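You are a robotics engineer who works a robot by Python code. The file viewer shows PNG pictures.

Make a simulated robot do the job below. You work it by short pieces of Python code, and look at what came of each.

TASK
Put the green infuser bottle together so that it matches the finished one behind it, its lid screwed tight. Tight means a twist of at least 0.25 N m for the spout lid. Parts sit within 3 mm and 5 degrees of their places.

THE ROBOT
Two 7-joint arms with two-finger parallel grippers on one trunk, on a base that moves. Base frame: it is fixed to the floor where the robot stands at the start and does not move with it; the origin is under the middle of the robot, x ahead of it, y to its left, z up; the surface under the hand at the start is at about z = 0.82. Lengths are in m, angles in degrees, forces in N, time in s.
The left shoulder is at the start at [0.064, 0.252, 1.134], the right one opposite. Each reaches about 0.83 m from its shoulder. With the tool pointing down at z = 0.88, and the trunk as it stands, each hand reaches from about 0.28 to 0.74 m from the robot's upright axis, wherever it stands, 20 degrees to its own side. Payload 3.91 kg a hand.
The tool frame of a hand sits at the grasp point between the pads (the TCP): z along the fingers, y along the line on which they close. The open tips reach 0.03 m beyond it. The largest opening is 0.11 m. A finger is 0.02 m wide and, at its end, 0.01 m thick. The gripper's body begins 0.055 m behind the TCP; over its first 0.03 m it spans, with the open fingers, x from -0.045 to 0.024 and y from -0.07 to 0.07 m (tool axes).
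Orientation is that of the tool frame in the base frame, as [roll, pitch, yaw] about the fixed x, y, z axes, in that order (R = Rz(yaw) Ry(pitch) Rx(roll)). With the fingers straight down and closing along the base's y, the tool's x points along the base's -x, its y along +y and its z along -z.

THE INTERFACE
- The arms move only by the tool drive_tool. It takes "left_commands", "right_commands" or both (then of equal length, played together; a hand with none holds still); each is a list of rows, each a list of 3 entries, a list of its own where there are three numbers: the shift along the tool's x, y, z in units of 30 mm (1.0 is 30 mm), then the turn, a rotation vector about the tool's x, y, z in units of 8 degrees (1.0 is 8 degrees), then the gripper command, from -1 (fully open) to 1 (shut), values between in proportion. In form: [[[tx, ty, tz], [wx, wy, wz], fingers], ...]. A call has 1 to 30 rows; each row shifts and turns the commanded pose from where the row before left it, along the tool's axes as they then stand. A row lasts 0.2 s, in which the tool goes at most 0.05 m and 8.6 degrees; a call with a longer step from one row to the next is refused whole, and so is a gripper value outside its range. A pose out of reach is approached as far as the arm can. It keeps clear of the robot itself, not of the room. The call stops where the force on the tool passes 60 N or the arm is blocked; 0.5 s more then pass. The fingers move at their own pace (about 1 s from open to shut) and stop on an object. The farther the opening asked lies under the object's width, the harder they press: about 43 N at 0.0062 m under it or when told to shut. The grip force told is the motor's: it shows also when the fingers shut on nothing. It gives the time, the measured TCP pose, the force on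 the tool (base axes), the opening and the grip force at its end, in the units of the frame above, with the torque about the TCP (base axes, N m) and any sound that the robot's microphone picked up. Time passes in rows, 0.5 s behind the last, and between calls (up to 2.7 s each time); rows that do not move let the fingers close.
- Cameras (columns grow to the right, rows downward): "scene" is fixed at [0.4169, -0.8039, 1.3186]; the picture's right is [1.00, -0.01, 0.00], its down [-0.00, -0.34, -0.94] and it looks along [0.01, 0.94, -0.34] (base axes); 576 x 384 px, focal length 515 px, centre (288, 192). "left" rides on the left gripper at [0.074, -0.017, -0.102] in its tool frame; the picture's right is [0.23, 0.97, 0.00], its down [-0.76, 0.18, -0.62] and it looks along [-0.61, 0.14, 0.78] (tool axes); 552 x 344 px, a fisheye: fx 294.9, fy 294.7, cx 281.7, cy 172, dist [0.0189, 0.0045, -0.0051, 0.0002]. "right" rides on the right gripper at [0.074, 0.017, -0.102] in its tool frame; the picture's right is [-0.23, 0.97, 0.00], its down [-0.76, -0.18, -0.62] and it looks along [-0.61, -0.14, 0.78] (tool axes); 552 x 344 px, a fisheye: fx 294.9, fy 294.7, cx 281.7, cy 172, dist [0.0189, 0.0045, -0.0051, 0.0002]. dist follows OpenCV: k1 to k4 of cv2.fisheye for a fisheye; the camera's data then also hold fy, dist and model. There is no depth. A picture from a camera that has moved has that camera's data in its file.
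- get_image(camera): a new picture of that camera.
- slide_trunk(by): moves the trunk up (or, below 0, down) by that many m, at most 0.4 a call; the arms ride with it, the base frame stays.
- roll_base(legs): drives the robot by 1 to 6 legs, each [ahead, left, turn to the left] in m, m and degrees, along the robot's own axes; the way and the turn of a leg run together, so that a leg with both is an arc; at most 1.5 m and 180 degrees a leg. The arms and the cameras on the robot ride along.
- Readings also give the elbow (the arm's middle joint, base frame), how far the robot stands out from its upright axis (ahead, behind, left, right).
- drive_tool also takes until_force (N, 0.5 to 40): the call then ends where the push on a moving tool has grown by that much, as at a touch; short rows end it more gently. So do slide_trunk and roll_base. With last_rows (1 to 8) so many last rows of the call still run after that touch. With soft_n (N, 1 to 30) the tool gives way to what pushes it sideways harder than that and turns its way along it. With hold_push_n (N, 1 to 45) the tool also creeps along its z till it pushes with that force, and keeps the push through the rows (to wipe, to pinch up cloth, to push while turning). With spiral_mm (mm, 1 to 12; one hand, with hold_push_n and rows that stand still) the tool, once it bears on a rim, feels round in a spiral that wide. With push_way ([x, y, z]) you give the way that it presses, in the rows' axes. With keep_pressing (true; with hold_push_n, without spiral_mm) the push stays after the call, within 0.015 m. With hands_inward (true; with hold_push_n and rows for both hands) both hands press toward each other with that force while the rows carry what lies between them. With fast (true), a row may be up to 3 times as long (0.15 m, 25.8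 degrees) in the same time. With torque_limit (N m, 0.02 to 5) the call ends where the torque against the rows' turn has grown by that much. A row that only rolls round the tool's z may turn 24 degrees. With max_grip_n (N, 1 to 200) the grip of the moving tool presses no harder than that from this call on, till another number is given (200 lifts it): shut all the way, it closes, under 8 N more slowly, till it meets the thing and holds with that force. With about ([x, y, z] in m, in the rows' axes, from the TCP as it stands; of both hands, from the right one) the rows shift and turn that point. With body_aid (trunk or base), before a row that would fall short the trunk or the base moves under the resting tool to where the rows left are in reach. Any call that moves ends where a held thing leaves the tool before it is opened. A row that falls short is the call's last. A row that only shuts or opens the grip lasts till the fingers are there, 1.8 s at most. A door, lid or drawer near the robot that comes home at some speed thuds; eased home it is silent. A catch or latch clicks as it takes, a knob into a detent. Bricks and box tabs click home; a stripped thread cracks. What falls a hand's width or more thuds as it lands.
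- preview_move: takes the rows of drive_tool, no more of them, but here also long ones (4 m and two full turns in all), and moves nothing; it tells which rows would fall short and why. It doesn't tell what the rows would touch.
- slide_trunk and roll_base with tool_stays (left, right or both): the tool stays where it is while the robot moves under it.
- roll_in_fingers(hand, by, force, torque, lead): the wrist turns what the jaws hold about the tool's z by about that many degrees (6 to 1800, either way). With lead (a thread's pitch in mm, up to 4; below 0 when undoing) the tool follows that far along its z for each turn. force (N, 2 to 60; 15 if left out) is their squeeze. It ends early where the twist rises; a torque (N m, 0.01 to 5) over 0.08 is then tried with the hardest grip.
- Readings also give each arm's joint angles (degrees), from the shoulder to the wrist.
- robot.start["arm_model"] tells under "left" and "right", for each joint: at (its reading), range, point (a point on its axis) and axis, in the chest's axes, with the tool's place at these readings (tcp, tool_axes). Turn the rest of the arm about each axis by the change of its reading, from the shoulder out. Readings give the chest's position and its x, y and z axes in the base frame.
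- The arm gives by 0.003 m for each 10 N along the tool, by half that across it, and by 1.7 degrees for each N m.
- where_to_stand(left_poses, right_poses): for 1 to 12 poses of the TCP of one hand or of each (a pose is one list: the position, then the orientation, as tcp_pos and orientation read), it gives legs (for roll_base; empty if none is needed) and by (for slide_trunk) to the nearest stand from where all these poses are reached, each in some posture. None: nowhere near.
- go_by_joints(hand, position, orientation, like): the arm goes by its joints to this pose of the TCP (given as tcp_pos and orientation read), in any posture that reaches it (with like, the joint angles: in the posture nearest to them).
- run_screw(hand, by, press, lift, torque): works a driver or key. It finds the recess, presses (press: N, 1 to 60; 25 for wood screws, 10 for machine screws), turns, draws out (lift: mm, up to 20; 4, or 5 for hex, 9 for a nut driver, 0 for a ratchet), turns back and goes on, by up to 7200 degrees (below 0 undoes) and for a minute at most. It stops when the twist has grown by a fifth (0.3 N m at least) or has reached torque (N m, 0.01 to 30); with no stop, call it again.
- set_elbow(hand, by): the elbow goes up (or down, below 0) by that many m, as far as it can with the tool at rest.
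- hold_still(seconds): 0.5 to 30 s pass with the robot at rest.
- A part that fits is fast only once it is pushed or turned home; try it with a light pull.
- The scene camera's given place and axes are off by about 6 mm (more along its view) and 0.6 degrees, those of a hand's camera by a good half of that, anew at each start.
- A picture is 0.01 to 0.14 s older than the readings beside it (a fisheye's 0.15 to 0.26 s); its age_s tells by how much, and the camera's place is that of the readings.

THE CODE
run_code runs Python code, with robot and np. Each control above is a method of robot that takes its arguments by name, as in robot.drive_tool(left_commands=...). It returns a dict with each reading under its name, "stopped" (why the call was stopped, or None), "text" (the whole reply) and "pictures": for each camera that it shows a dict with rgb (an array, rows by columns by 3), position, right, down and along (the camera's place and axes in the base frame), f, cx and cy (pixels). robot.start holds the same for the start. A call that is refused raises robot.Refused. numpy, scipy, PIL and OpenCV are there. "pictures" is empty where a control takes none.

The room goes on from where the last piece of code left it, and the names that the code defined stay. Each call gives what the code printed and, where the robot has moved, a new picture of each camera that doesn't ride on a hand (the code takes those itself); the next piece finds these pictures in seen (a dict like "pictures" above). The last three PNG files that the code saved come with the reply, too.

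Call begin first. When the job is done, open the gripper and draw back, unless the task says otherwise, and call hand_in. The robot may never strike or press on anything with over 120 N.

Request:
begin()

```text
The code runs in /workdir/runs/start0.
time_s: 0.0
left_tcp_pos: [0.4038, 0.152, 1.2301]
left_orientation: [-180.0, 0.1, -180.0]
left_contact_force: [0.2, 0.1, 0.5]
left_torque: [0.01, 0.0, 0.01]
left_width: 0.1101
left_grasp_force: 0.1
left_joint angles: [143.8, 33.5, -72.6, 100.7, -59.2, 115.2, -102.2]
left_elbow: [0.3223, 0.4138, 1.271]
right_tcp_pos: [0.3202, -0.1762, 1.2659]
right_orientation: [180.0, 0.0, 180.0]
right_contact_force: [-0.8, -0.1, 0.0]
right_torque: [0.02, -0.02, -0.01]
right_width: 0.1101
right_grasp_force: 0.2
right_joint angles: [153.8, 39.7, -71.6, 109.7, -44.9, 115.2, -94.5]
right_elbow: [0.2765, -0.4416, 1.3037]
trunk travel left (down, up): [-0.398, 0.116]
robot x, y, heading: [-0.0006, 0.0012, -0.1]
stands out: [0.45, 0.292, 0.485, 0.514]
chest position: [0.0465, 0.0001, 1.1442]
chest axes: [[0.8911, 0.0, -0.4538], [0.0, 1.0, 0.0], [0.4538, 0.0, 0.8911]]
at 0 s; pictures: scene
```

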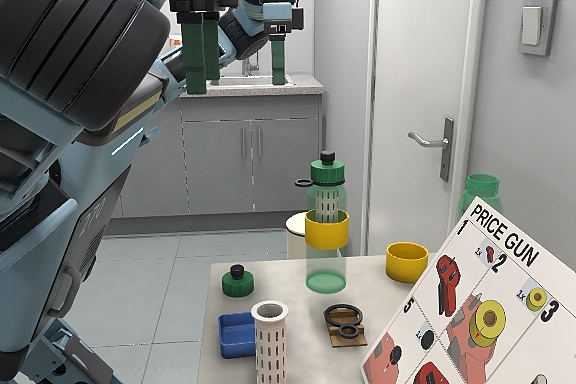

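```python
from PIL import Image
import cv2, json
def save(rgb,name,s=2):
    im=Image.fromarray(rgb); im=im.resize((im.width*s,im.height*s),Image.LANCZOS); im.save(name)
print(robot.start.keys())
print(robot.start['arm_model'])
P={}
for c in ['scene','left','right']:
    r=robot.get_image(camera=c)
    p=r['pictures'][c]; P[c]=p
    print({k:v for k,v in p.items() if k!='rgb'})
    save(p['rgb'],c+'.png')
```

```text
dict_keys(['stopped', 'text', 'time_s', 'left_tcp_pos', 'left_orientation', 'left_contact_force', 'left_torque', 'left_width', 'left_grasp_force', 'left_joint angles', 'left_elbow', 'right_tcp_pos', 'right_orientation', 'right_contact_force', 'right_torque', 'right_width', 'right_grasp_force', 'right_joint angles', 'right_elbow', 'trunk travel left (down, up)', 'robot x, y, heading', 'stands out', 'chest position', 'chest axes', 'pictures', 'arm_model'])
{'left': {'at': [143.83, 33.53, -72.63, 100.68, -59.23, 115.16, -102.22], 'range': [[-66.0, 170.0], [-23.0, 147.0], [-147.0, 147.0], [2.0, 144.0], [-164.0, 164.0], [-115.0, 115.0], [-172.0, 172.0]], 'point': [[0.02, 0.182, 0.0], [0.02, 0.252, 0.0], [0.0691, 0.3072, 0.0672], [0.1858, 0.412, 0.242], [0.1985, 0.3369, 0.3111], [0.1939, 0.1522, 0.4086], [0.2189, 0.1522, 0.3596]], 'axis': [[0.0, -1.0, 0.0], [-0.8073, 0.0, 0.5902], [-0.4919, -0.5524, -0.6729], [0.8678, -0.2489, -0.4301], [0.0222, 0.8841, -0.4667], [0.8705, 0.2125, 0.4439], [-0.4545, 0.0008, 0.8908]], 'slides': [False, False, False, False, False, False, False], 'tcp': [0.2802, 0.1521, 0.2393], 'tool_axes': [[-0.8908, -0.0008, -0.4545], [-0.0004, 1.0, -0.0011], [0.4545, -0.0008, -0.8908]]}, 'right': {'at': [153.83, 39.72, -71.59, 109.67, -44.87, 115.16, -94.52], 'range': [[-66.0, 170.0], [-23.0, 147.0], [-147.0, 147.0], [2.0, 144.0], [-164.0, 164.0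], [-115.0, 115.0], [-172.0, 172.0]], 'point': [[0.02, -0.182, 0.0], [0.02, -0.252, 0.0], [0.0539, -0.3158, 0.0689], [0.1324, -0.4428, 0.2503], [0.1291, -0.3647, 0.3171], [0.1021, -0.1762, 0.4029], [0.1271, -0.1762, 0.3539]], 'axis': [[0.0, -1.0, 0.0], [0.8975, 0.0, -0.4411], [0.3393, -0.639, 0.6904], [-0.9405, -0.243, 0.2374], [-0.1294, 0.9024, 0.4111], [-0.8881, 0.0789, -0.4527], [0.4541, -0.0002, -0.8909]], 'slides': [False, False, False, False, False, False, False], 'tcp': [0.1884, -0.1763, 0.2337], 'tool_axes': [[-0.8909, 0.0001, -0.4541], [0.0001, 1.0, -0.0001], [0.4541, -0.0002, -0.8909]]}}
{'position': array([ 0.4169, -0.8039,  1.3186]), 'right': array([ 0.9999, -0.0101,  0.    ]), 'down': array([-0.0034, -0.3377, -0.9412]), 'along': array([ 0.0095,  0.9412, -0.3377]), 'f': 514.7, 'cx': 288.0, 'cy': 192.0, 'age_s': 0.095}
{'position': array([0.33  , 0.1349, 1.3309]), 'right': array([-2.273e-01,  9.739e-01, -4.000e-04]), 'down': array([0.7613, 0.178 , 0.6235]), 'along': array([ 0.6073,  0.1414, -0.7818]), 'f': 294.9, 'cx': 281.7, 'cy': 172.0, 'fy': 294.7, 'dist': array([ 0.0189,  0.0045, -0.0051,  0.0002]), 'model': 'fisheye', 'age_s': 0.183}
{'position': array([ 0.2456, -0.1599,  1.3671]), 'right': array([ 2.274e-01,  9.738e-01, -4.000e-04]), 'down': array([ 0.7622, -0.1776,  0.6223]), 'along': array([ 0.606 , -0.1418, -0.7827]), 'f': 294.9, 'cx': 281.7, 'cy': 172.0, 'fy': 294.7, 'dist': array([ 0.0189,  0.0045, -0.0051,  0.0002]), 'model': 'fisheye', 'age_s': 0.175}
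at 0 s; pictures: scene.png, left.png, right.png
```

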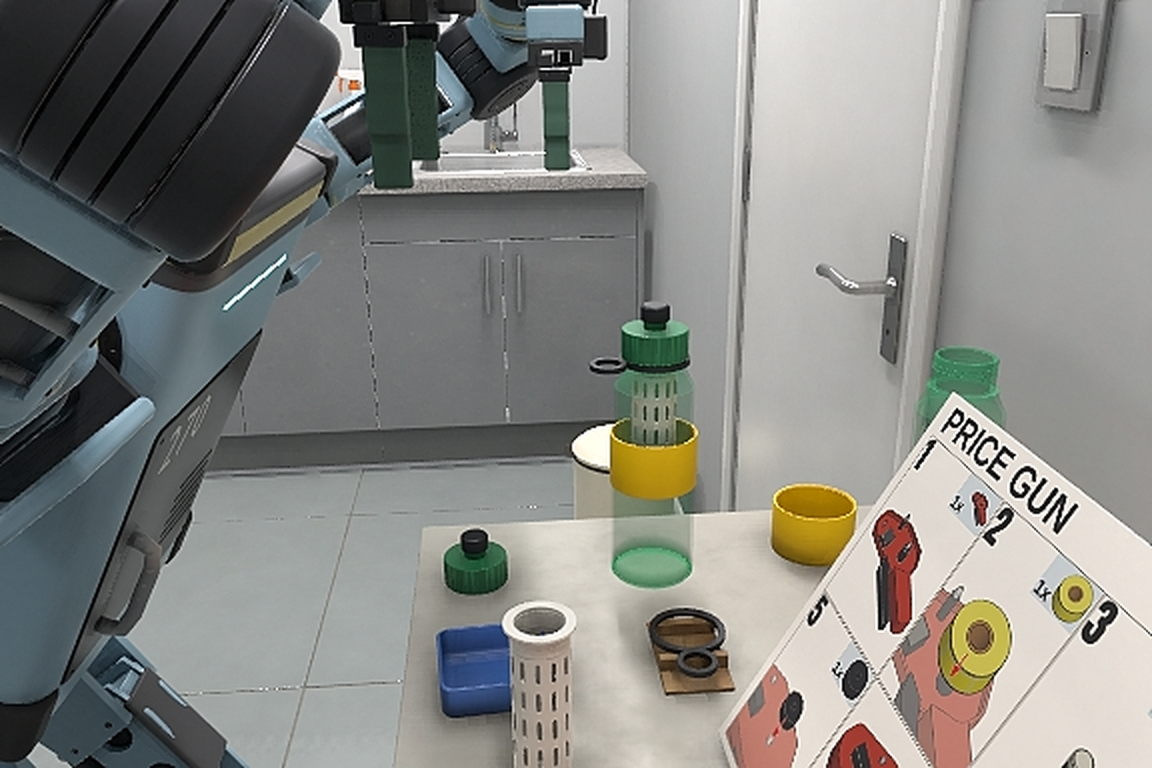

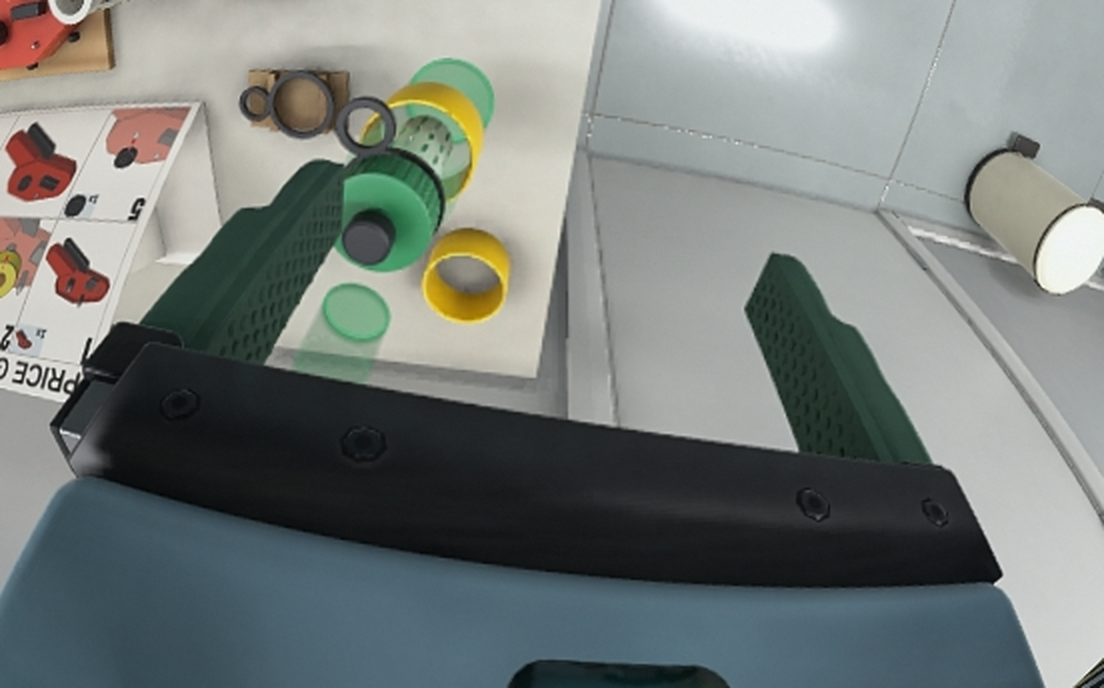

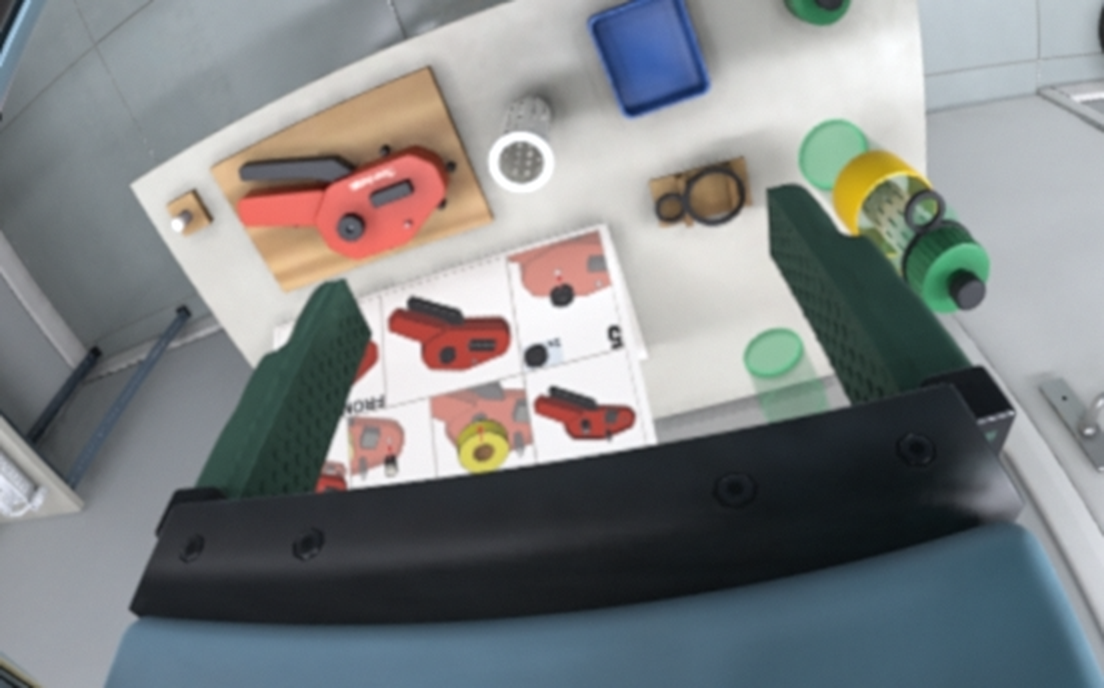

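```python
from scipy.spatial.transform import Rotation as Rot
np.set_printoptions(precision=4,suppress=True,linewidth=150)
def ray(p,u,v):
    if p.get('model')=='fisheye':
        K=np.array([[p['f'],0,p['cx']],[0,p['fy'],p['cy']],[0,0,1.]])
        xd=(u-p['cx'])/p['f']; yd=(v-p['cy'])/p['fy']; td=np.hypot(xd,yd); k=p['dist']; t=td
        for i in range(20):
            t=t-(t*(1+k[0]*t**2+k[1]*t**4+k[2]*t**6+k[3]*t**8)-td)/(1+3*k[0]*t**2+5*k[1]*t**4+7*k[2]*t**6+9*k[3]*t**8)
        s=np.sin(t)/max(td,1e-9)
        d=np.array([xd*s,yd*s,np.cos(t)])
    else:
        d=np.array([(u-p['cx'])/p['f'],(v-p['cy'])/p['f'],1.])
    w=d[0]*np.array(p['right'])+d[1]*np.array(p['down'])+d[2]*np.array(p['along'])
    return w/np.linalg.norm(w)
def proj(p,X):
    X=np.atleast_2d(X)-np.array(p['position'])
    x=X@np.array(p['right']); y=X@np.array(p['down']); z=X@np.array(p['along'])
    if p.get('model')=='fisheye':
        r=np.hypot(x,y); t=np.arctan2(r,z); k=p['dist']
        td=t*(1+k[0]*t**2+k[1]*t**4+k[2]*t**6+k[3]*t**8)
        return np.stack([p['cx']+p['f']*td*x/np.maximum(r,1e-9),p['cy']+p['fy']*td*y/np.maximum(r,1e-9)],1)
    return np.stack([p['cx']+p['f']*x/z,p['cy']+p['f']*y/z],1)
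def onz(p,u,v,z):
    d=ray(p,u,v); o=np.array(p['position']); return o+d*(z-o[2])/d[2]
def tri(obs):
    A=np.zeros((3,3)); b=np.zeros(3)
    for p,u,v in obs:
        d=ray(p,u,v); M=np.eye(3)-np.outer(d,d); A+=M; b+=M@np.array(p['position'])
    X=np.linalg.solve(A,b)
    return X,[np.round(proj(p,X)[0]-[u,v],1) for p,u,v in obs]
S,L,R_=P['scene'],P['left'],P['right']
print('fin base',tri([(S,326,283),(L,226,49),(R_,417,77)]))
print('fin top',tri([(S,327.5,153),(L,183,119),(R_,484,146)]))
print('empty base',tri([(L,178,156),(R_,387,176)]))
print('empty top',[onz(S,483,178,z) for z in (1.0,1.03,1.06)])
print('sleeve top',tri([(S,407,250),(L,233,140)]))
print('basket top',tri([(S,270,311),(R_,260.5,81)]))
print('ring big',tri([(S,343.5,315),(L,151,52),(R_,358,97)]))
print('ring small',tri([(S,349,331),(L,128,52),(R_,335,104)]))
print('lid',onz(S,238,283,0.84),onz(S,237,268,0.87))
print('fin loop',tri([(S,303.5,182.5),(L,183,63),(R_,463,104)]))
print('table corners',onz(S,211,263,0.82),onz(L,269,188,0.82),onz(R_,66,93,0.82))
```

```text
fin base (array([0.491 , 0.0694, 0.8162]), [array([-4.1,  1.2]), array([-0.7,  4.8]), array([ 0. , -0.2])])
fin top (array([0.4903, 0.0686, 1.0755]), [array([-2.7,  1.3]), array([-0.2,  5. ]), array([-0.3,  0.2])])
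empty base (array([ 0.7365, -0.0064,  0.8218]), [array([-0.4,  1. ]), array([-0. , -0.9])])
empty top [array([0.8134, 0.1624, 1.    ]), array([0.7761, 0.0714, 1.03  ]), array([ 0.7387, -0.0196,  1.06  ])]
sleeve top (array([0.6528, 0.1125, 0.8612]), [array([-4.6,  2.7]), array([-0.8,  5.4])])
basket top (array([ 0.3968, -0.227 ,  0.9464]), [array([-2. ,  0.8]), array([0.8, 1.6])])
ring big (array([ 0.5097, -0.0651,  0.8321]), [array([-4.5,  1.4]), array([-0.1,  3.5]), array([0. , 0.8])])
ring small (array([ 0.5142, -0.1125,  0.8336]), [array([-4. ,  1.6]), array([-0.6,  3.3]), array([0.4, 0.2])])
lid [0.3331 0.0339 0.84  ] [0.3321 0.0359 0.87  ]
fin loop (array([0.4476, 0.0527, 1.0281]), [array([-3. ,  0.4]), array([0.6, 4.3]), array([-1.1,  0.5])])
table corners [0.267  0.1518 0.82  ] [0.7798 0.2094 0.82  ] [ 0.3255 -0.6955  0.82  ]
at 0 s; pictures: none, as the robot has not moved
```

```python
ST={'r':robot.start}
def upd(r):
    if 'left_tcp_pos' in r: ST['r']=r
    return r
def pose(h):
    r=ST['r']; return np.array(r[h+'_tcp_pos'],float), Rot.from_euler('xyz',r[h+'_orientation'],degrees=True).as_matrix()
def eul(R): return Rot.from_matrix(R).as_euler('xyz',degrees=True)
GR={'left':-1.0,'right':-1.0}
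def gcmd(w): return float(np.clip(1-2*w/0.11,-1,1))
def mkrows(p0,R0,p1,R1,g,step=0.03,rstep=7.0,n=None):
    p1=np.array(p1,float)
    rv=Rot.from_matrix(R0.T@R1).as_rotvec()
    if n is None: n=int(max(1,np.ceil(np.linalg.norm(p1-p0)/step),np.ceil(np.degrees(np.linalg.norm(rv))/rstep)))
    rows=[]; R=R0.copy(); dR=Rot.from_rotvec(rv/n).as_matrix()
    for i in range(n):
        t=R.T@((p1-p0)/n)
        rows.append([list(map(float,t/0.03)),list(map(float,np.degrees(rv/n)/8)),float(g)])
        R=R@dR
    return rows
def brief(r,h=None):
    for hh in ([h] if h else ['left','right']):
        print(hh,'p',r[hh+'_tcp_pos'],'o',r[hh+'_orientation'],'F',r[hh+'_contact_force'],'T',r[hh+'_torque'],'w',r[hh+'_width'],'g',r[hh+'_grasp_force'],'q',r[hh+'_joint angles'],'el',r[hh+'_elbow'])
    if r.get('stopped'): print('STOPPED:',r['stopped'])
    extra=[l for l in r['text'].split('\n') if not any(l.startswith(k) for k in ('left_','right_','time_s','trunk travel','robot x','stands out','chest '))]
    if extra: print('  >>',' | '.join(extra))
def move(h,p1,R1=None,g=None,step=0.03,rstep=7.0,quiet=False,hold=0,**kw):
    p0,R0=pose(h)
    if R1 is None: R1=R0
    if g is not None: GR[h]=g
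    rows=mkrows(p0,R0,p1,R1,GR[h],step,rstep)+[[[0,0,0],[0,0,0],GR[h]]]*hold
    for i in range(0,len(rows),30):
        r=upd(robot.drive_tool(**{h+'_commands':rows[i:i+30]},**kw))
        if r['stopped']: break
    if not quiet or r['stopped']: brief(r,h)
    return r
def preview(h,wps):
    p0,R0=pose(h); rows=[]
    for p1,R1 in wps:
        rows+=mkrows(p0,R0,p1,R1,GR[h],n=1); p0,R0=np.array(p1,float),R1
    r=robot.preview_move(**{h+'_commands':rows}); print(r['text']); return r
def Rz(a): return Rot.from_euler('z',a,degrees=True).as_matrix()
def Ry(a): return Rot.from_euler('y',a,degrees=True).as_matrix()
def Rx(a): return Rot.from_euler('x',a,degrees=True).as_matrix()
RD=np.diag([-1.,1,-1])
def Rtool(yaw=0,pitch=0,roll=0):
    # fingers down, tilted forward by pitch (90 = level), heading yaw, rolled about own z
    return Rz(yaw)@Ry(-pitch)@RD@Rz(roll)
PICS=[]
def pic(c,name=None,s=2):
    r=robot.get_image(camera=c); p=r['pictures'][c]; p['state']=ST['r']; PICS.append(p)
    save(p['rgb'],name or (c+'.png'),s); print('pic',len(PICS)-1,c,p['position']); return p
def crop(p,u0,v0,u1,v1,name,s=6,pts=None):
    im=Image.fromarray(p['rgb']).crop((u0,v0,u1,v1)); im=np.array(im.resize(((u1-u0)*s,(v1-v0)*s),Image.BICUBIC))
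    if pts is not None:
        for (u,v) in pts: cv2.circle(im,(int(round((u+0.5-u0)*s)),int(round((v+0.5-v0)*s))),1,(255,0,0),-1)
    Image.fromarray(im).save(name)
print(Rtool(0,90)[:,2])
print('card',onz(S,360,368,0.82),tri([(S,360,368),(R_,303,113)]))
preview('left',[([0.58,0.15,1.23],Rtool(-20,0))])
crop(S,200,140,520,384,'s.png',4)
```

```text
[ 1.  0. -0.]
card [ 0.5289 -0.1807  0.82  ] (array([ 0.5283, -0.1805,  0.8193]), [array([-0.5,  0.2]), array([0.1, 0.4])])
every row is in reach
at 0 s; pictures: scene, s.png
```

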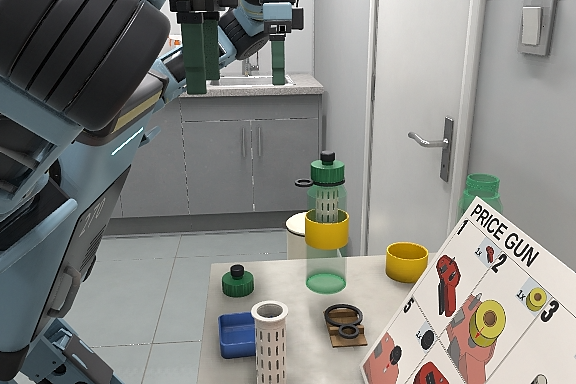

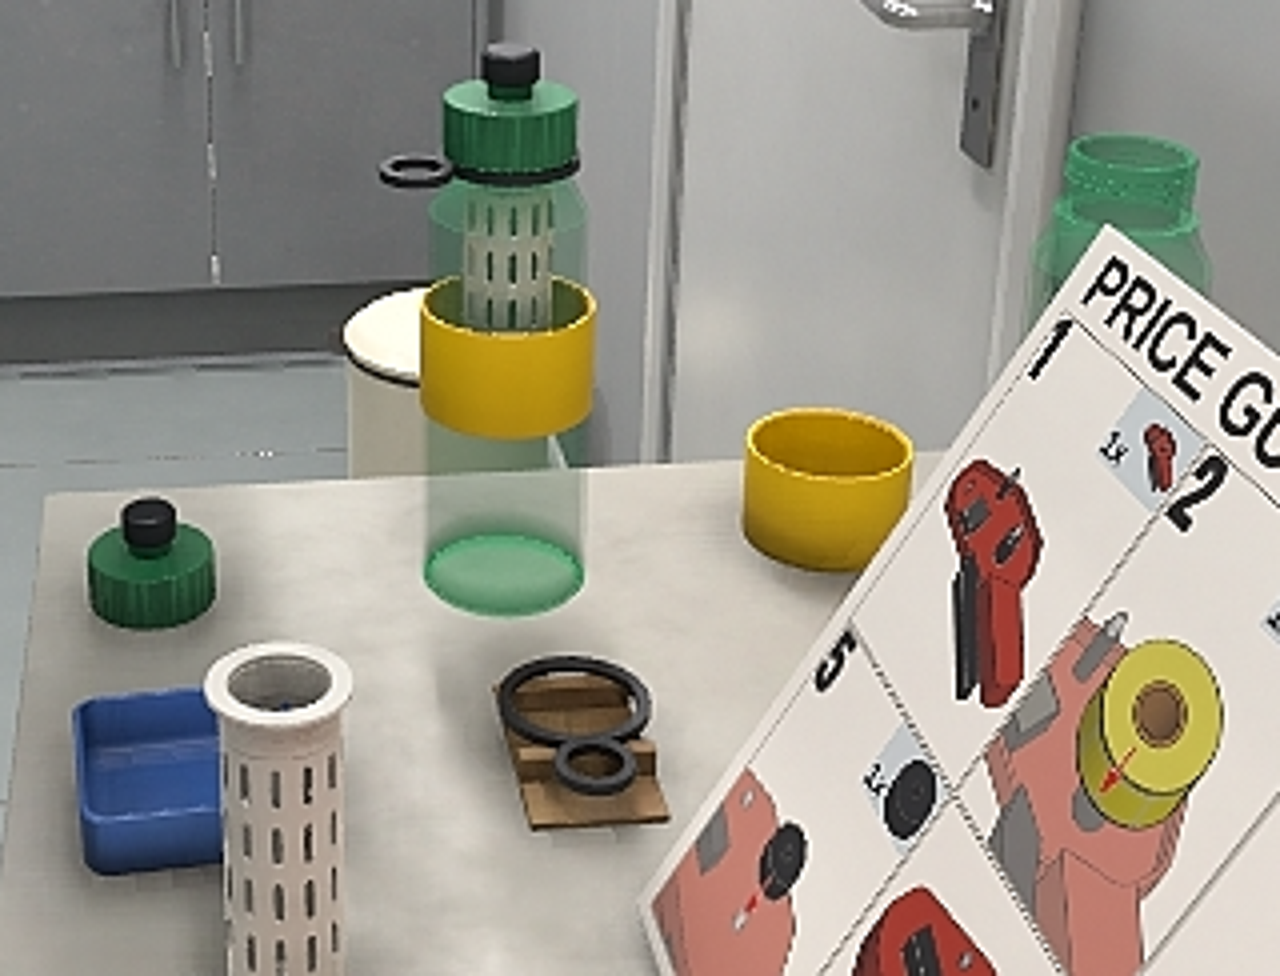

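```python
move('left',[0.60,0.13,1.22],Rtool(-20,0))
p1=pic('left','l1.png')
move('left',[0.62,0.04,1.22],Rtool(-20,-15))
p2=pic('left','l2.png')
```

```text
left p [0.6013, 0.1304, 1.2195] o [-179.6, -0.3, 159.9] F [-0.1, -0.3, 0.2] T [0.02, 0.04, 0.03] w 0.1101 g 0.0 q [144.1, 9.8, -90.6, 43.9, -73.0, 112.0, -162.7] el [0.3605, 0.2799, 1.2902]
  >> left joints allow a turn about the tool's z of: [10.0, -350.0]
pic 0 left [0.5278 0.1405 1.3217]
left p [0.6053, 0.1019, 1.2209] o [-179.8, -4.4, 159.9] F [0.2, -0.8, 0.2] T [0.01, -0.01, 0.01] w 0.1101 g 0.0 q [146.3, -3.2, -103.9, 23.2, -63.3, 115.3, -172.1] el [0.3566, 0.2044, 1.2915]
  >> left hand out of reach, approached as far as the arm can: row 2 (row 2: joint 6, 7 at its end (1 is at the shoulder); short by 0.017 m and 3.0 degrees) | left joints allow a turn about the tool's z of: [0.0, -350.0]
pic 1 left [0.5374 0.1084 1.3282]
at 3 s; pictures: scene, l1.png, l2.png
```

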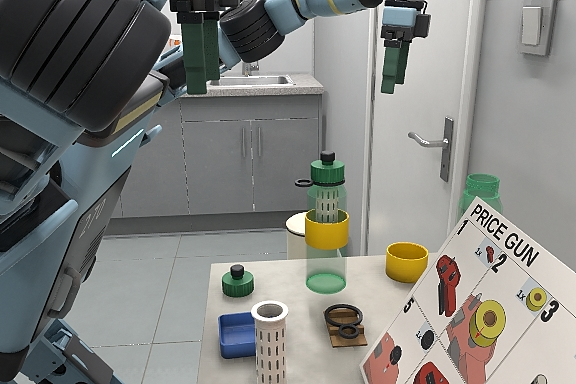

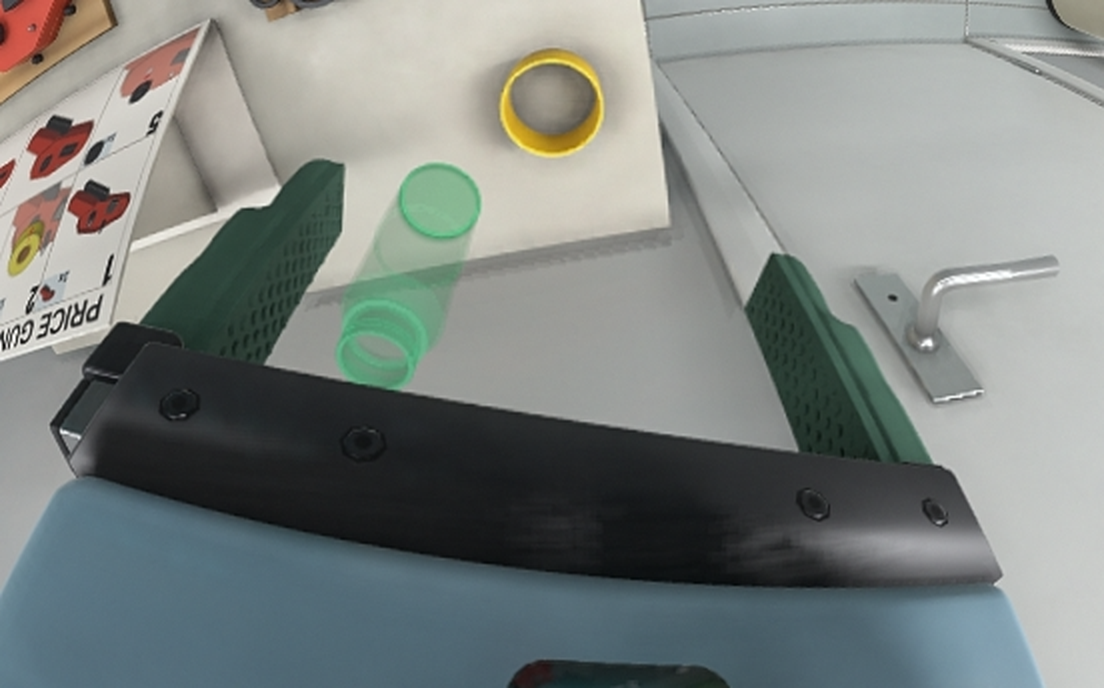

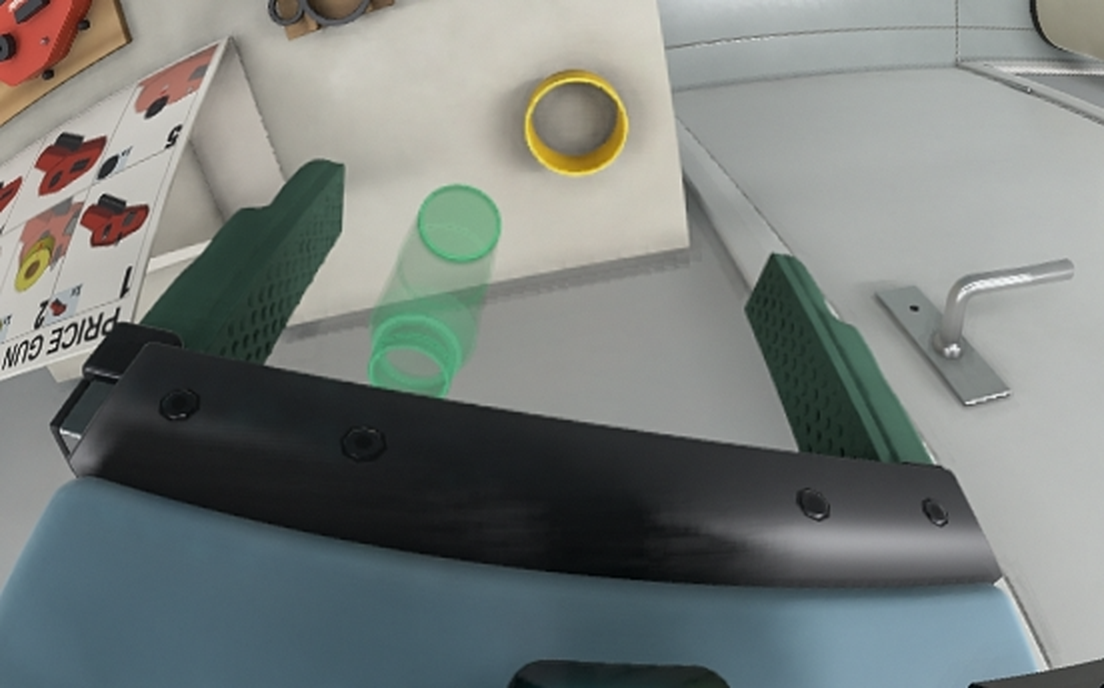

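```python
from scipy.optimize import least_squares
AM=robot.start['arm_model']
def chest(r=None):
    r=r or ST['r']; return np.array(r['chest position']), np.array(r['chest axes']).T
def fk(h,q,ch=None):
    m=AM[h]; cp,cR=ch or chest()
    R=np.eye(3); t=np.zeros(3); pts=[]
    for i in range(7):
        a=np.array(m['axis'][i]); a=a/np.linalg.norm(a); p=np.array(m['point'][i])
        pts.append(R@p+t)
        Ri=cv2.Rodrigues(a*np.radians(q[i]-m['at'][i]))[0]
        t=R@(p-Ri@p)+t; R=R@Ri
    tcp=R@np.array(m['tcp'])+t; Rt=R@np.array(m['tool_axes']).T
    return cp+cR@tcp, cR@Rt, np.array([cp+cR@x for x in pts])
for h in ['left','right']:
    p,Rr,pts=fk(h,ST['r'][h+'_joint angles']); print(p,eul(Rr),pose(h)[0],eul(pose(h)[1])); print(pts)
def ik(h,p,R,q0,ch=None,w=0.0005,margin=3):
    rg=np.array(AM[h]['range']); lo=rg[:,0]+margin; hi=rg[:,1]-margin
    q0=np.clip(np.array(q0,float),lo+0.01,hi-0.01)
    def f(q):
        pp,RR,_=fk(h,q,ch)
        return np.r_[(pp-p)*10,cv2.Rodrigues(RR@R.T)[0].ravel(),(q-q0)*w/57]
    s=least_squares(f,q0,bounds=(lo,hi),x_scale=50,max_nfev=60)
    e=f(s.x); return s.x,np.linalg.norm(e[:3])/10,np.degrees(np.linalg.norm(e[3:6]))
move('left',[0.45,0.2,1.2],Rtool(0,0))
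move('left',[0.36,0.22,1.12],Rtool(0,-20))
p=pic('left','l1.png')
print(ST['r']['text'])
```

```text
[0.6056 0.1023 1.2198] [-179.923    -4.5995  160.0086] [0.6053 0.1019 1.2209] [-179.8   -4.4  159.9]
[[0.0649 0.1819 1.1331]
 [0.0649 0.2519 1.1331]
 [0.1519 0.2464 1.1817]
 [0.3571 0.2043 1.288 ]
 [0.447  0.1877 1.3352]
 [0.6202 0.0973 1.4092]
 [0.6159 0.0987 1.3543]]
[ 0.3206 -0.1762  1.2662] [-179.9851    0.1043 -179.964 ] [ 0.3204 -0.1765  1.2658] [180.   0. 180.]
[[ 0.0649 -0.1821  1.1329]
 [ 0.0649 -0.2521  1.1329]
 [ 0.1264 -0.3157  1.1791]
 [ 0.2785 -0.4424  1.3056]
 [ 0.3057 -0.3644  1.3669]
 [ 0.3202 -0.1761  1.4561]
 [ 0.3203 -0.1761  1.4011]]
left p [0.4503, 0.1998, 1.1967] o [179.6, 0.0, -179.8] F [-0.1, -0.3, 0.9] T [0.01, 0.04, -0.01] w 0.1101 g 0.1 q [159.7, 39.2, -103.1, 98.2, -55.7, 100.4, -121.7] el [0.2708, 0.4396, 1.3177]
  >> left joints allow a turn about the tool's z of: [50.0, -300.0]
left p [0.3603, 0.219, 1.1236] o [179.8, -20.1, -179.9] F [0.4, -0.1, 0.5] T [0.01, 0.02, -0.05] w 0.1101 g 0.1 q [155.6, 47.7, -107.0, 113.9, -43.8, 100.6, -115.4] el [0.2619, 0.4807, 1.281]
  >> left joints allow a turn about the tool's z of: [70.0, -290.0]
pic 2 left [0.3254 0.2005 1.244 ]
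time_s: 6.4
left_tcp_pos: [0.3603, 0.219, 1.1236]
left_orientation: [179.8, -20.1, -179.9]
left_contact_force: [0.4, -0.1, 0.5]
left_torque: [0.01, 0.02, -0.05]
left_width: 0.1101
left_grasp_force: 0.1
left_joint angles: [155.6, 47.7, -107.0, 113.9, -43.8, 100.6, -115.4]
left_elbow: [0.2619, 0.4807, 1.281]
right_tcp_pos: [0.3202, -0.1759, 1.266]
right_orientation: [180.0, 0.0, 180.0]
right_contact_force: [1.1, -0.4, 0.1]
right_torque: [-0.03, 0.03, 0.01]
right_width: 0.1101
right_grasp_force: 0.1
right_joint angles: [153.9, 39.7, -71.5, 109.6, -44.8, 115.2, -94.5]
right_elbow: [0.2796, -0.4416, 1.3071]
left joints allow a turn about the tool's z of: [70.0, -290.0]
trunk travel left (down, up): [-0.398, 0.116]
robot x, y, heading: [-0.0006, 0.0012, -0.1]
stands out: [0.485, 0.292, 0.55, 0.514]
chest position: [0.0471, -0.0011, 1.1439]
chest axes: [[0.8907, -0.0001, -0.4545], [0.0, 1.0, -0.0002], [0.4545, 0.0002, 0.8907]]
at 6 s; pictures: scene, l1.png
```

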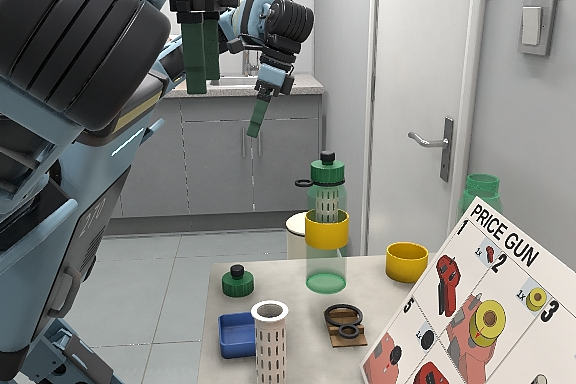

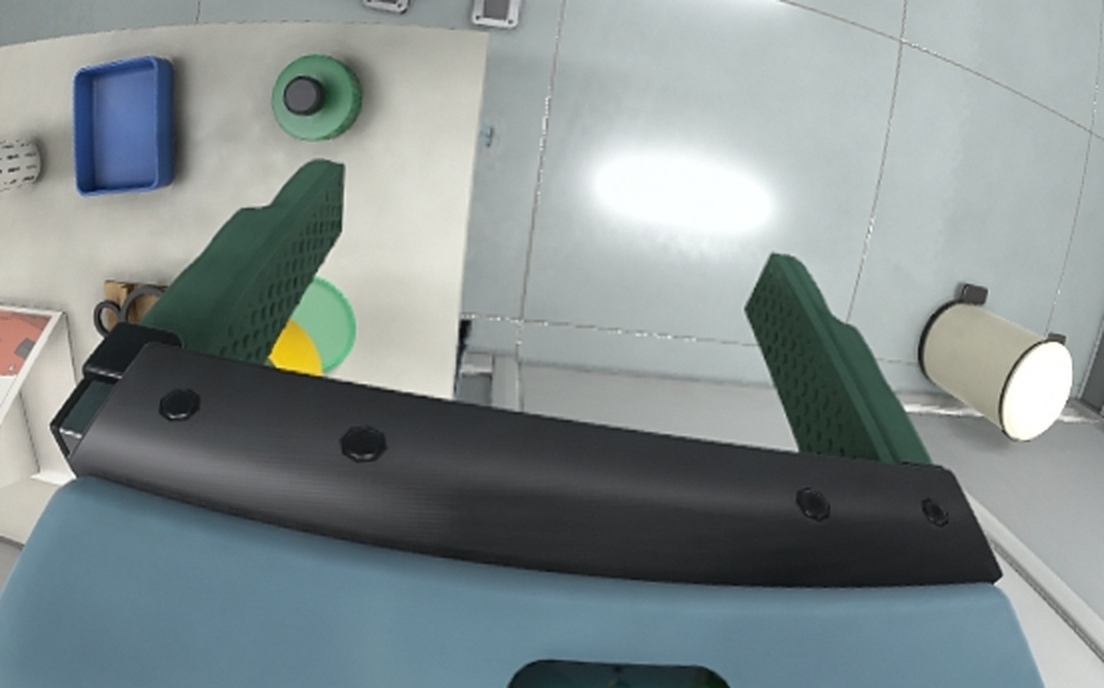

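```python
p=PICS[-1]
print(onz(p,248,8,0.05),onz(p,192,4,0.05),onz(p,243,67,0.0),onz(p,232,165,0.0),onz(p,244,16,0.82),onz(p,228,195,0.82),onz(p,10,21,0.82))
move('left',[0.38,0.42,1.1],Rtool(0,-30))
p=pic('left','l1.png')
```

```text
[0.0669 0.1084 0.05  ] [ 0.0862 -0.1157  0.05  ] [0.3047 0.1365 0.    ] [0.7303 0.1678 0.    ] [0.2462 0.1648 0.82  ] [0.5131 0.1909 0.82  ] [ 0.2784 -0.2567  0.82  ]
left p [0.3796, 0.4211, 1.0977] o [-179.6, -30.1, 180.0] F [-0.2, -0.7, 0.5] T [0.03, -0.05, 0.01] w 0.1101 g 0.0 q [168.6, 62.3, -135.7, 98.7, -53.7, 115.5, -149.7] el [0.1878, 0.5374, 1.257]
  >> left joints allow a turn about the tool's z of: [20.0, -320.0]
pic 3 left [0.3666 0.4029 1.2233]
at 8 s; pictures: scene, l1.png
```

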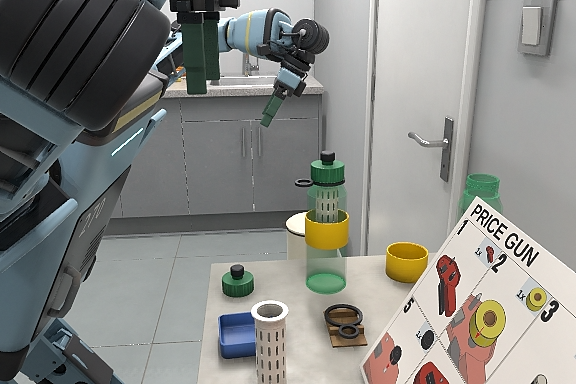

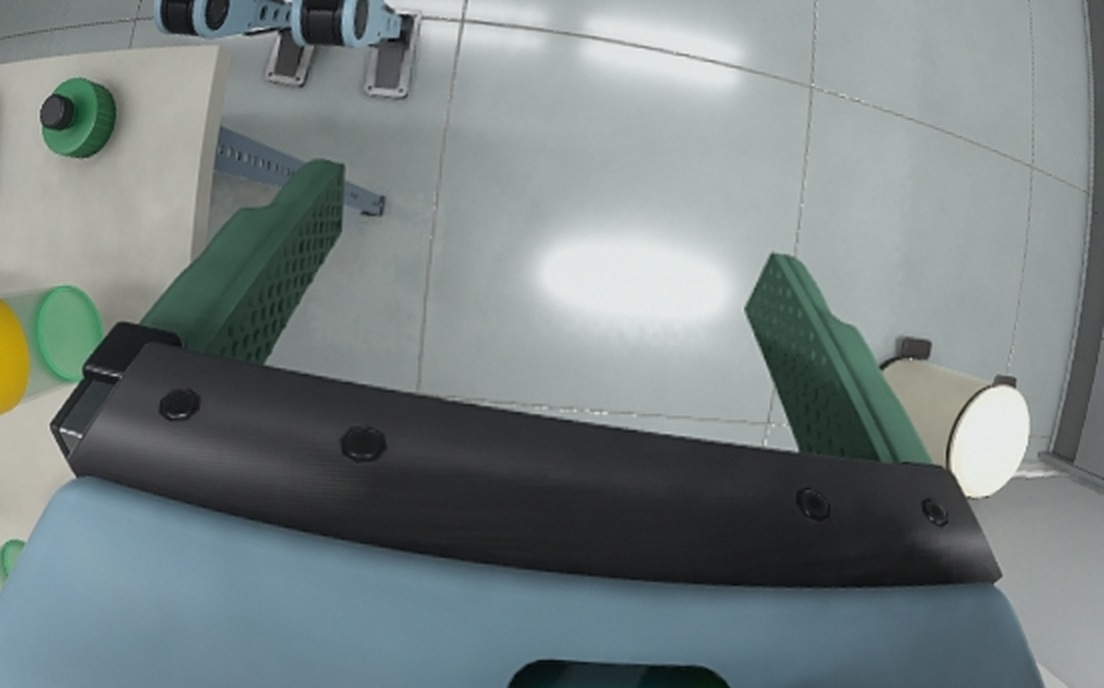

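```python
def iks(h,p,R,ch=None,n=12,seed=0,show=True):
    rng=np.random.default_rng(seed); rg=np.array(AM[h]['range']); out=[]
    for i in range(n):
        q0=rng.uniform(rg[:,0]*0.8,rg[:,1]*0.9)
        q,ep,er=ik(h,np.array(p,float),R,q0,ch)
        if ep<0.001 and er<0.5:
            pts=fk(h,q,ch)[2]; out.append((q,pts[3],pts[5]))
    if show:
        for q,e,w in sorted(out,key=lambda x:-x[1][2]): print('  ',np.round(q),'el',np.round(e,3),'wr',np.round(w,3))
    return out
print('card top',tri([(S,477,197),(PICS[0],55,162)]))
print('sleeve',tri([(PICS[0],276,53),(PICS[1],288,63),(L,233,140)]))
print('bottle base',tri([(PICS[0],220,100.5),(PICS[1],229.5,111.5),(L,178,156),(R_,387,176)]))
for nm,h,p,R in [('sleeve','left',[0.65,0.11,0.85],Rtool(-65,72,180)),('bottle','left',[0.737,-0.006,0.88],Rtool(-55,72,180)),('over','left',[0.64,-0.03,1.09],Rtool(-65,72,180)),('top','right',[0.64,-0.03,1.05],Rtool(0,0))]:
  for dx in (0,0.08):
    cp,cR=chest(); print(nm,dx); iks(h,p,R,(cp+[dx,0,0],cR),n=8)
```

```text
card top (array([ 0.6712, -0.167 ,  1.0805]), [array([-2. ,  1.1]), array([-0. ,  2.3])])
sleeve (array([0.6536, 0.1125, 0.8414]), [array([-0.5, -1.4]), array([-0.3,  1.3]), array([0.5, 0.3])])
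bottle base (array([ 0.7356, -0.0052,  0.8216]), [array([-1. , -0.6]), array([-0.1,  1.7]), array([0.2, 0.7]), array([ 0.4, -1.4])])
sleeve 0
   [ 83.  35. -72.  71. -42.  31. -82.] el [0.31  0.417 0.981] wr [0.574 0.274 0.909]
   [ 67.  25. -38.  71. -78.  47. -67.] el [0.282 0.374 0.913] wr [0.574 0.274 0.909]
   [ 65.  22. -31.  71. -84.  51. -66.] el [0.277 0.36  0.902] wr [0.574 0.274 0.909]
   [ 64.  20. -28.  71. -87.  53. -66.] el [0.275 0.352 0.896] wr [0.574 0.274 0.909]
   [  59.    0.    4.   71. -115.   75.  -71.] el [0.268 0.253 0.87 ] wr [0.574 0.274 0.909]
sleeve 0.08
   [ 80.  46. -77.  93. -44.  18. -77.] el [0.35  0.471 0.99 ] wr [0.574 0.274 0.909]
   [ 62.  39. -49.  93. -76.  33. -58.] el [0.316 0.444 0.923] wr [0.574 0.274 0.909]
   [ 57.  35. -40.  93. -83.  39. -56.] el [0.305 0.426 0.9  ] wr [0.574 0.274 0.909]
   [ 48.  20. -18.  93. -99.  57. -56.] el [0.282 0.358 0.85 ] wr [0.574 0.274 0.909]
   [  49.  -18.   24.   93. -133.   94.  -74.] el [0.293 0.16  0.85 ] wr [0.574 0.274 0.909]
bottle 0
   [100.  12. -95.  47. -11.  18. -92.] el [0.381 0.292 1.035] wr [0.633 0.142 0.939]
   [ 94.  12. -81.  47. -39.  20. -75.] el [0.373 0.291 1.012] wr [0.633 0.142 0.939]
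   [ 94.  12. -80.  47. 139. -20. 106.] el [0.372 0.29  1.01 ] wr [0.633 0.142 0.939]
   [ 85.   8. -55.  47. 104. -29. 119.] el [0.356 0.274 0.973] wr [0.633 0.142 0.939]
   [ 84.   7. -51.  47. -80.  31. -61.] el [0.354 0.27  0.969] wr [0.633 0.142 0.939]
   [ 81.   5. -42.  47. -89.  35. -60.] el [0.348 0.258 0.958] wr [0.633 0.142 0.939]
   [  76.   -6.  -12.   47. -116.   48.  -64.] el [0.332 0.208 0.939] wr [0.633 0.142 0.939]
bottle 0.08
   [ 101.   25. -100.   77.  105.    1.  154.] el [0.446 0.363 1.045] wr [0.633 0.142 0.939]
   [ 86.  24. -76.  77. -99.  13. -19.] el [0.42  0.361 0.981] wr [0.633 0.142 0.939]
   [  70.   15.  -45.   77. -111.   32.  -32.] el [0.381 0.318 0.909] wr [0.633 0.142 0.939]
   [  69.   14.  -44.   77. -111.   34.  -33.] el [0.379 0.314 0.905] wr [0.633 0.142 0.939]
   [  66.   12.  -38.   77. -114.   37.  -35.] el [0.371 0.299 0.895] wr [0.633 0.142 0.939]
over 0
   [ 135.   24. -115.   85.    2.   10.  -76.] el [0.368 0.362 1.221] wr [0.564 0.134 1.149]
   [105.  25. -69.  85. -88.  33. -15.] el [0.373 0.367 1.079] wr [0.564 0.134 1.149]
   [100.  23. -62.  85. -93.  38. -15.] el [0.372 0.358 1.057] wr [0.564 0.134 1.149]
   [  89.   15.  -42.   85. -106.   53.  -19.] el [0.363 0.316 1.   ] wr [0.564 0.134 1.149]
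   [  77.  -10.   -9.   85. -130.   79.  -34.] el [0.335 0.189 0.949] wr [0.564 0.134 1.149]
over 0.08
   [ 139.   30. -116.  106.   11.   -3.  -84.] el [0.428 0.396 1.237] wr [0.564 0.134 1.149]
   [ 101.   32.  -68.  106. -108.   35.    8.] el [0.435 0.402 1.066] wr [0.564 0.134 1.149]
   [  92.   28.  -56.  106. -111.   44.    4.] el [0.431 0.382 1.023] wr [0.564 0.134 1.149]
   [  83.   20.  -42.  106. -115.   55.   -3.] el [0.422 0.345 0.974] wr [0.564 0.134 1.149]
   [  69.   -3.  -18.  106. -129.   80.  -19.] el [0.39  0.224 0.91 ] wr [0.564 0.134 1.149]
top 0
   [ 138.   -7. -126.   37.  133.  -86.   35.] el [ 0.377 -0.191  1.239] wr [ 0.64 -0.03  1.24]
   [ 128.   -3.  -92.   37.  -82.   97. -139.] el [ 0.39  -0.206  1.197] wr [ 0.64 -0.03  1.24]
   [ 124.   -3.  -79.   37.  -94.  102. -139.] el [ 0.392 -0.204  1.18 ] wr [ 0.64 -0.03  1.24]
top 0.08
   [ 132.   11.  -95.   72.  -76.   93. -119.] el [ 0.467 -0.285  1.218] wr [ 0.64 -0.03  1.24]
   [ 123.   10.  -81.   72.  -87.  101. -117.] el [ 0.475 -0.283  1.177] wr [ 0.64 -0.03  1.24]
   [ 121.   10.  -76.   72.  -91.  105. -117.] el [ 0.477 -0.28   1.163] wr [ 0.64 -0.03  1.24]
at 8 s; pictures: none, as the robot has not moved
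```

```python
def ony(p,u,v,y):
    d=ray(p,u,v); o=np.array(p['position']); return o+d*(y-o[1])/d[1]
p=PICS[3]
print('knee L',ony(p,165,23,0.12),'knee R',ony(p,95,18,-0.12),'leg',onz(p,188,103,0))
move('left',[0.38,0.38,1.15],Rtool(0,0),quiet=True)
CR=[]
for pos,R in [([0.40,-0.14,1.12],Rtool(0,-15)),([0.45,-0.18,1.12],Rtool(40,-15)),([0.46,-0.20,1.12],Rtool(80,-10))]:
    r=move('right',pos,R,hold=1)
    CR.append(pic('right','r%d.png'%len(CR)))
```

```text
knee L [0.1307 0.12   0.4475] knee R [ 0.1251 -0.12    0.4253] leg [0.3214 0.1354 0.    ]
right p [0.3988, -0.1393, 1.1219] o [-179.8, -14.8, -180.0] F [0.3, 0.5, -0.1] T [0.01, 0.0, 0.02] w 0.1101 g 0.1 q [137.5, 35.0, -85.6, 105.6, -54.6, 104.8, -103.6] el [0.3331, -0.4173, 1.2371]
  >> right joints allow a turn about the tool's z of: [290.0, -70.0]
pic 4 right [ 0.3537 -0.1227  1.2375]
right p [0.4509, -0.1816, 1.117] o [179.5, -15.1, -140.0] F [-0.6, -0.4, 0.1] T [0.01, -0.01, 0.02] w 0.1101 g 0.1 q [141.1, 33.6, -93.8, 97.1, -61.7, 110.6, -154.1] el [0.3348, -0.4112, 1.2524]
  >> right joints allow a turn about the tool's z of: [340.0, -20.0]
pic 5 right [ 0.4056 -0.1975  1.2368]
right p [0.4547, -0.1911, 1.1192] o [179.9, -12.3, -118.9] F [0.1, 0.3, -0.2] T [0.01, -0.03, 0.01] w 0.1101 g 0.1 q [135.2, 35.5, -84.6, 100.8, -70.2, 114.7, -172.5] el [0.3387, -0.417, 1.2287]
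  >> right hand out of reach, approached as far as the arm can: row 4 (row 4: joint 6, 7 at its end (1 is at the shoulder); short by 0.004 m and 6.0 degrees) | right joints allow a turn about the tool's z of: [360.0, 0.0]
pic 6 right [ 0.4143 -0.228   1.2339]
at 14 s; pictures: scene, r0.png, r1.png, r2.png
```

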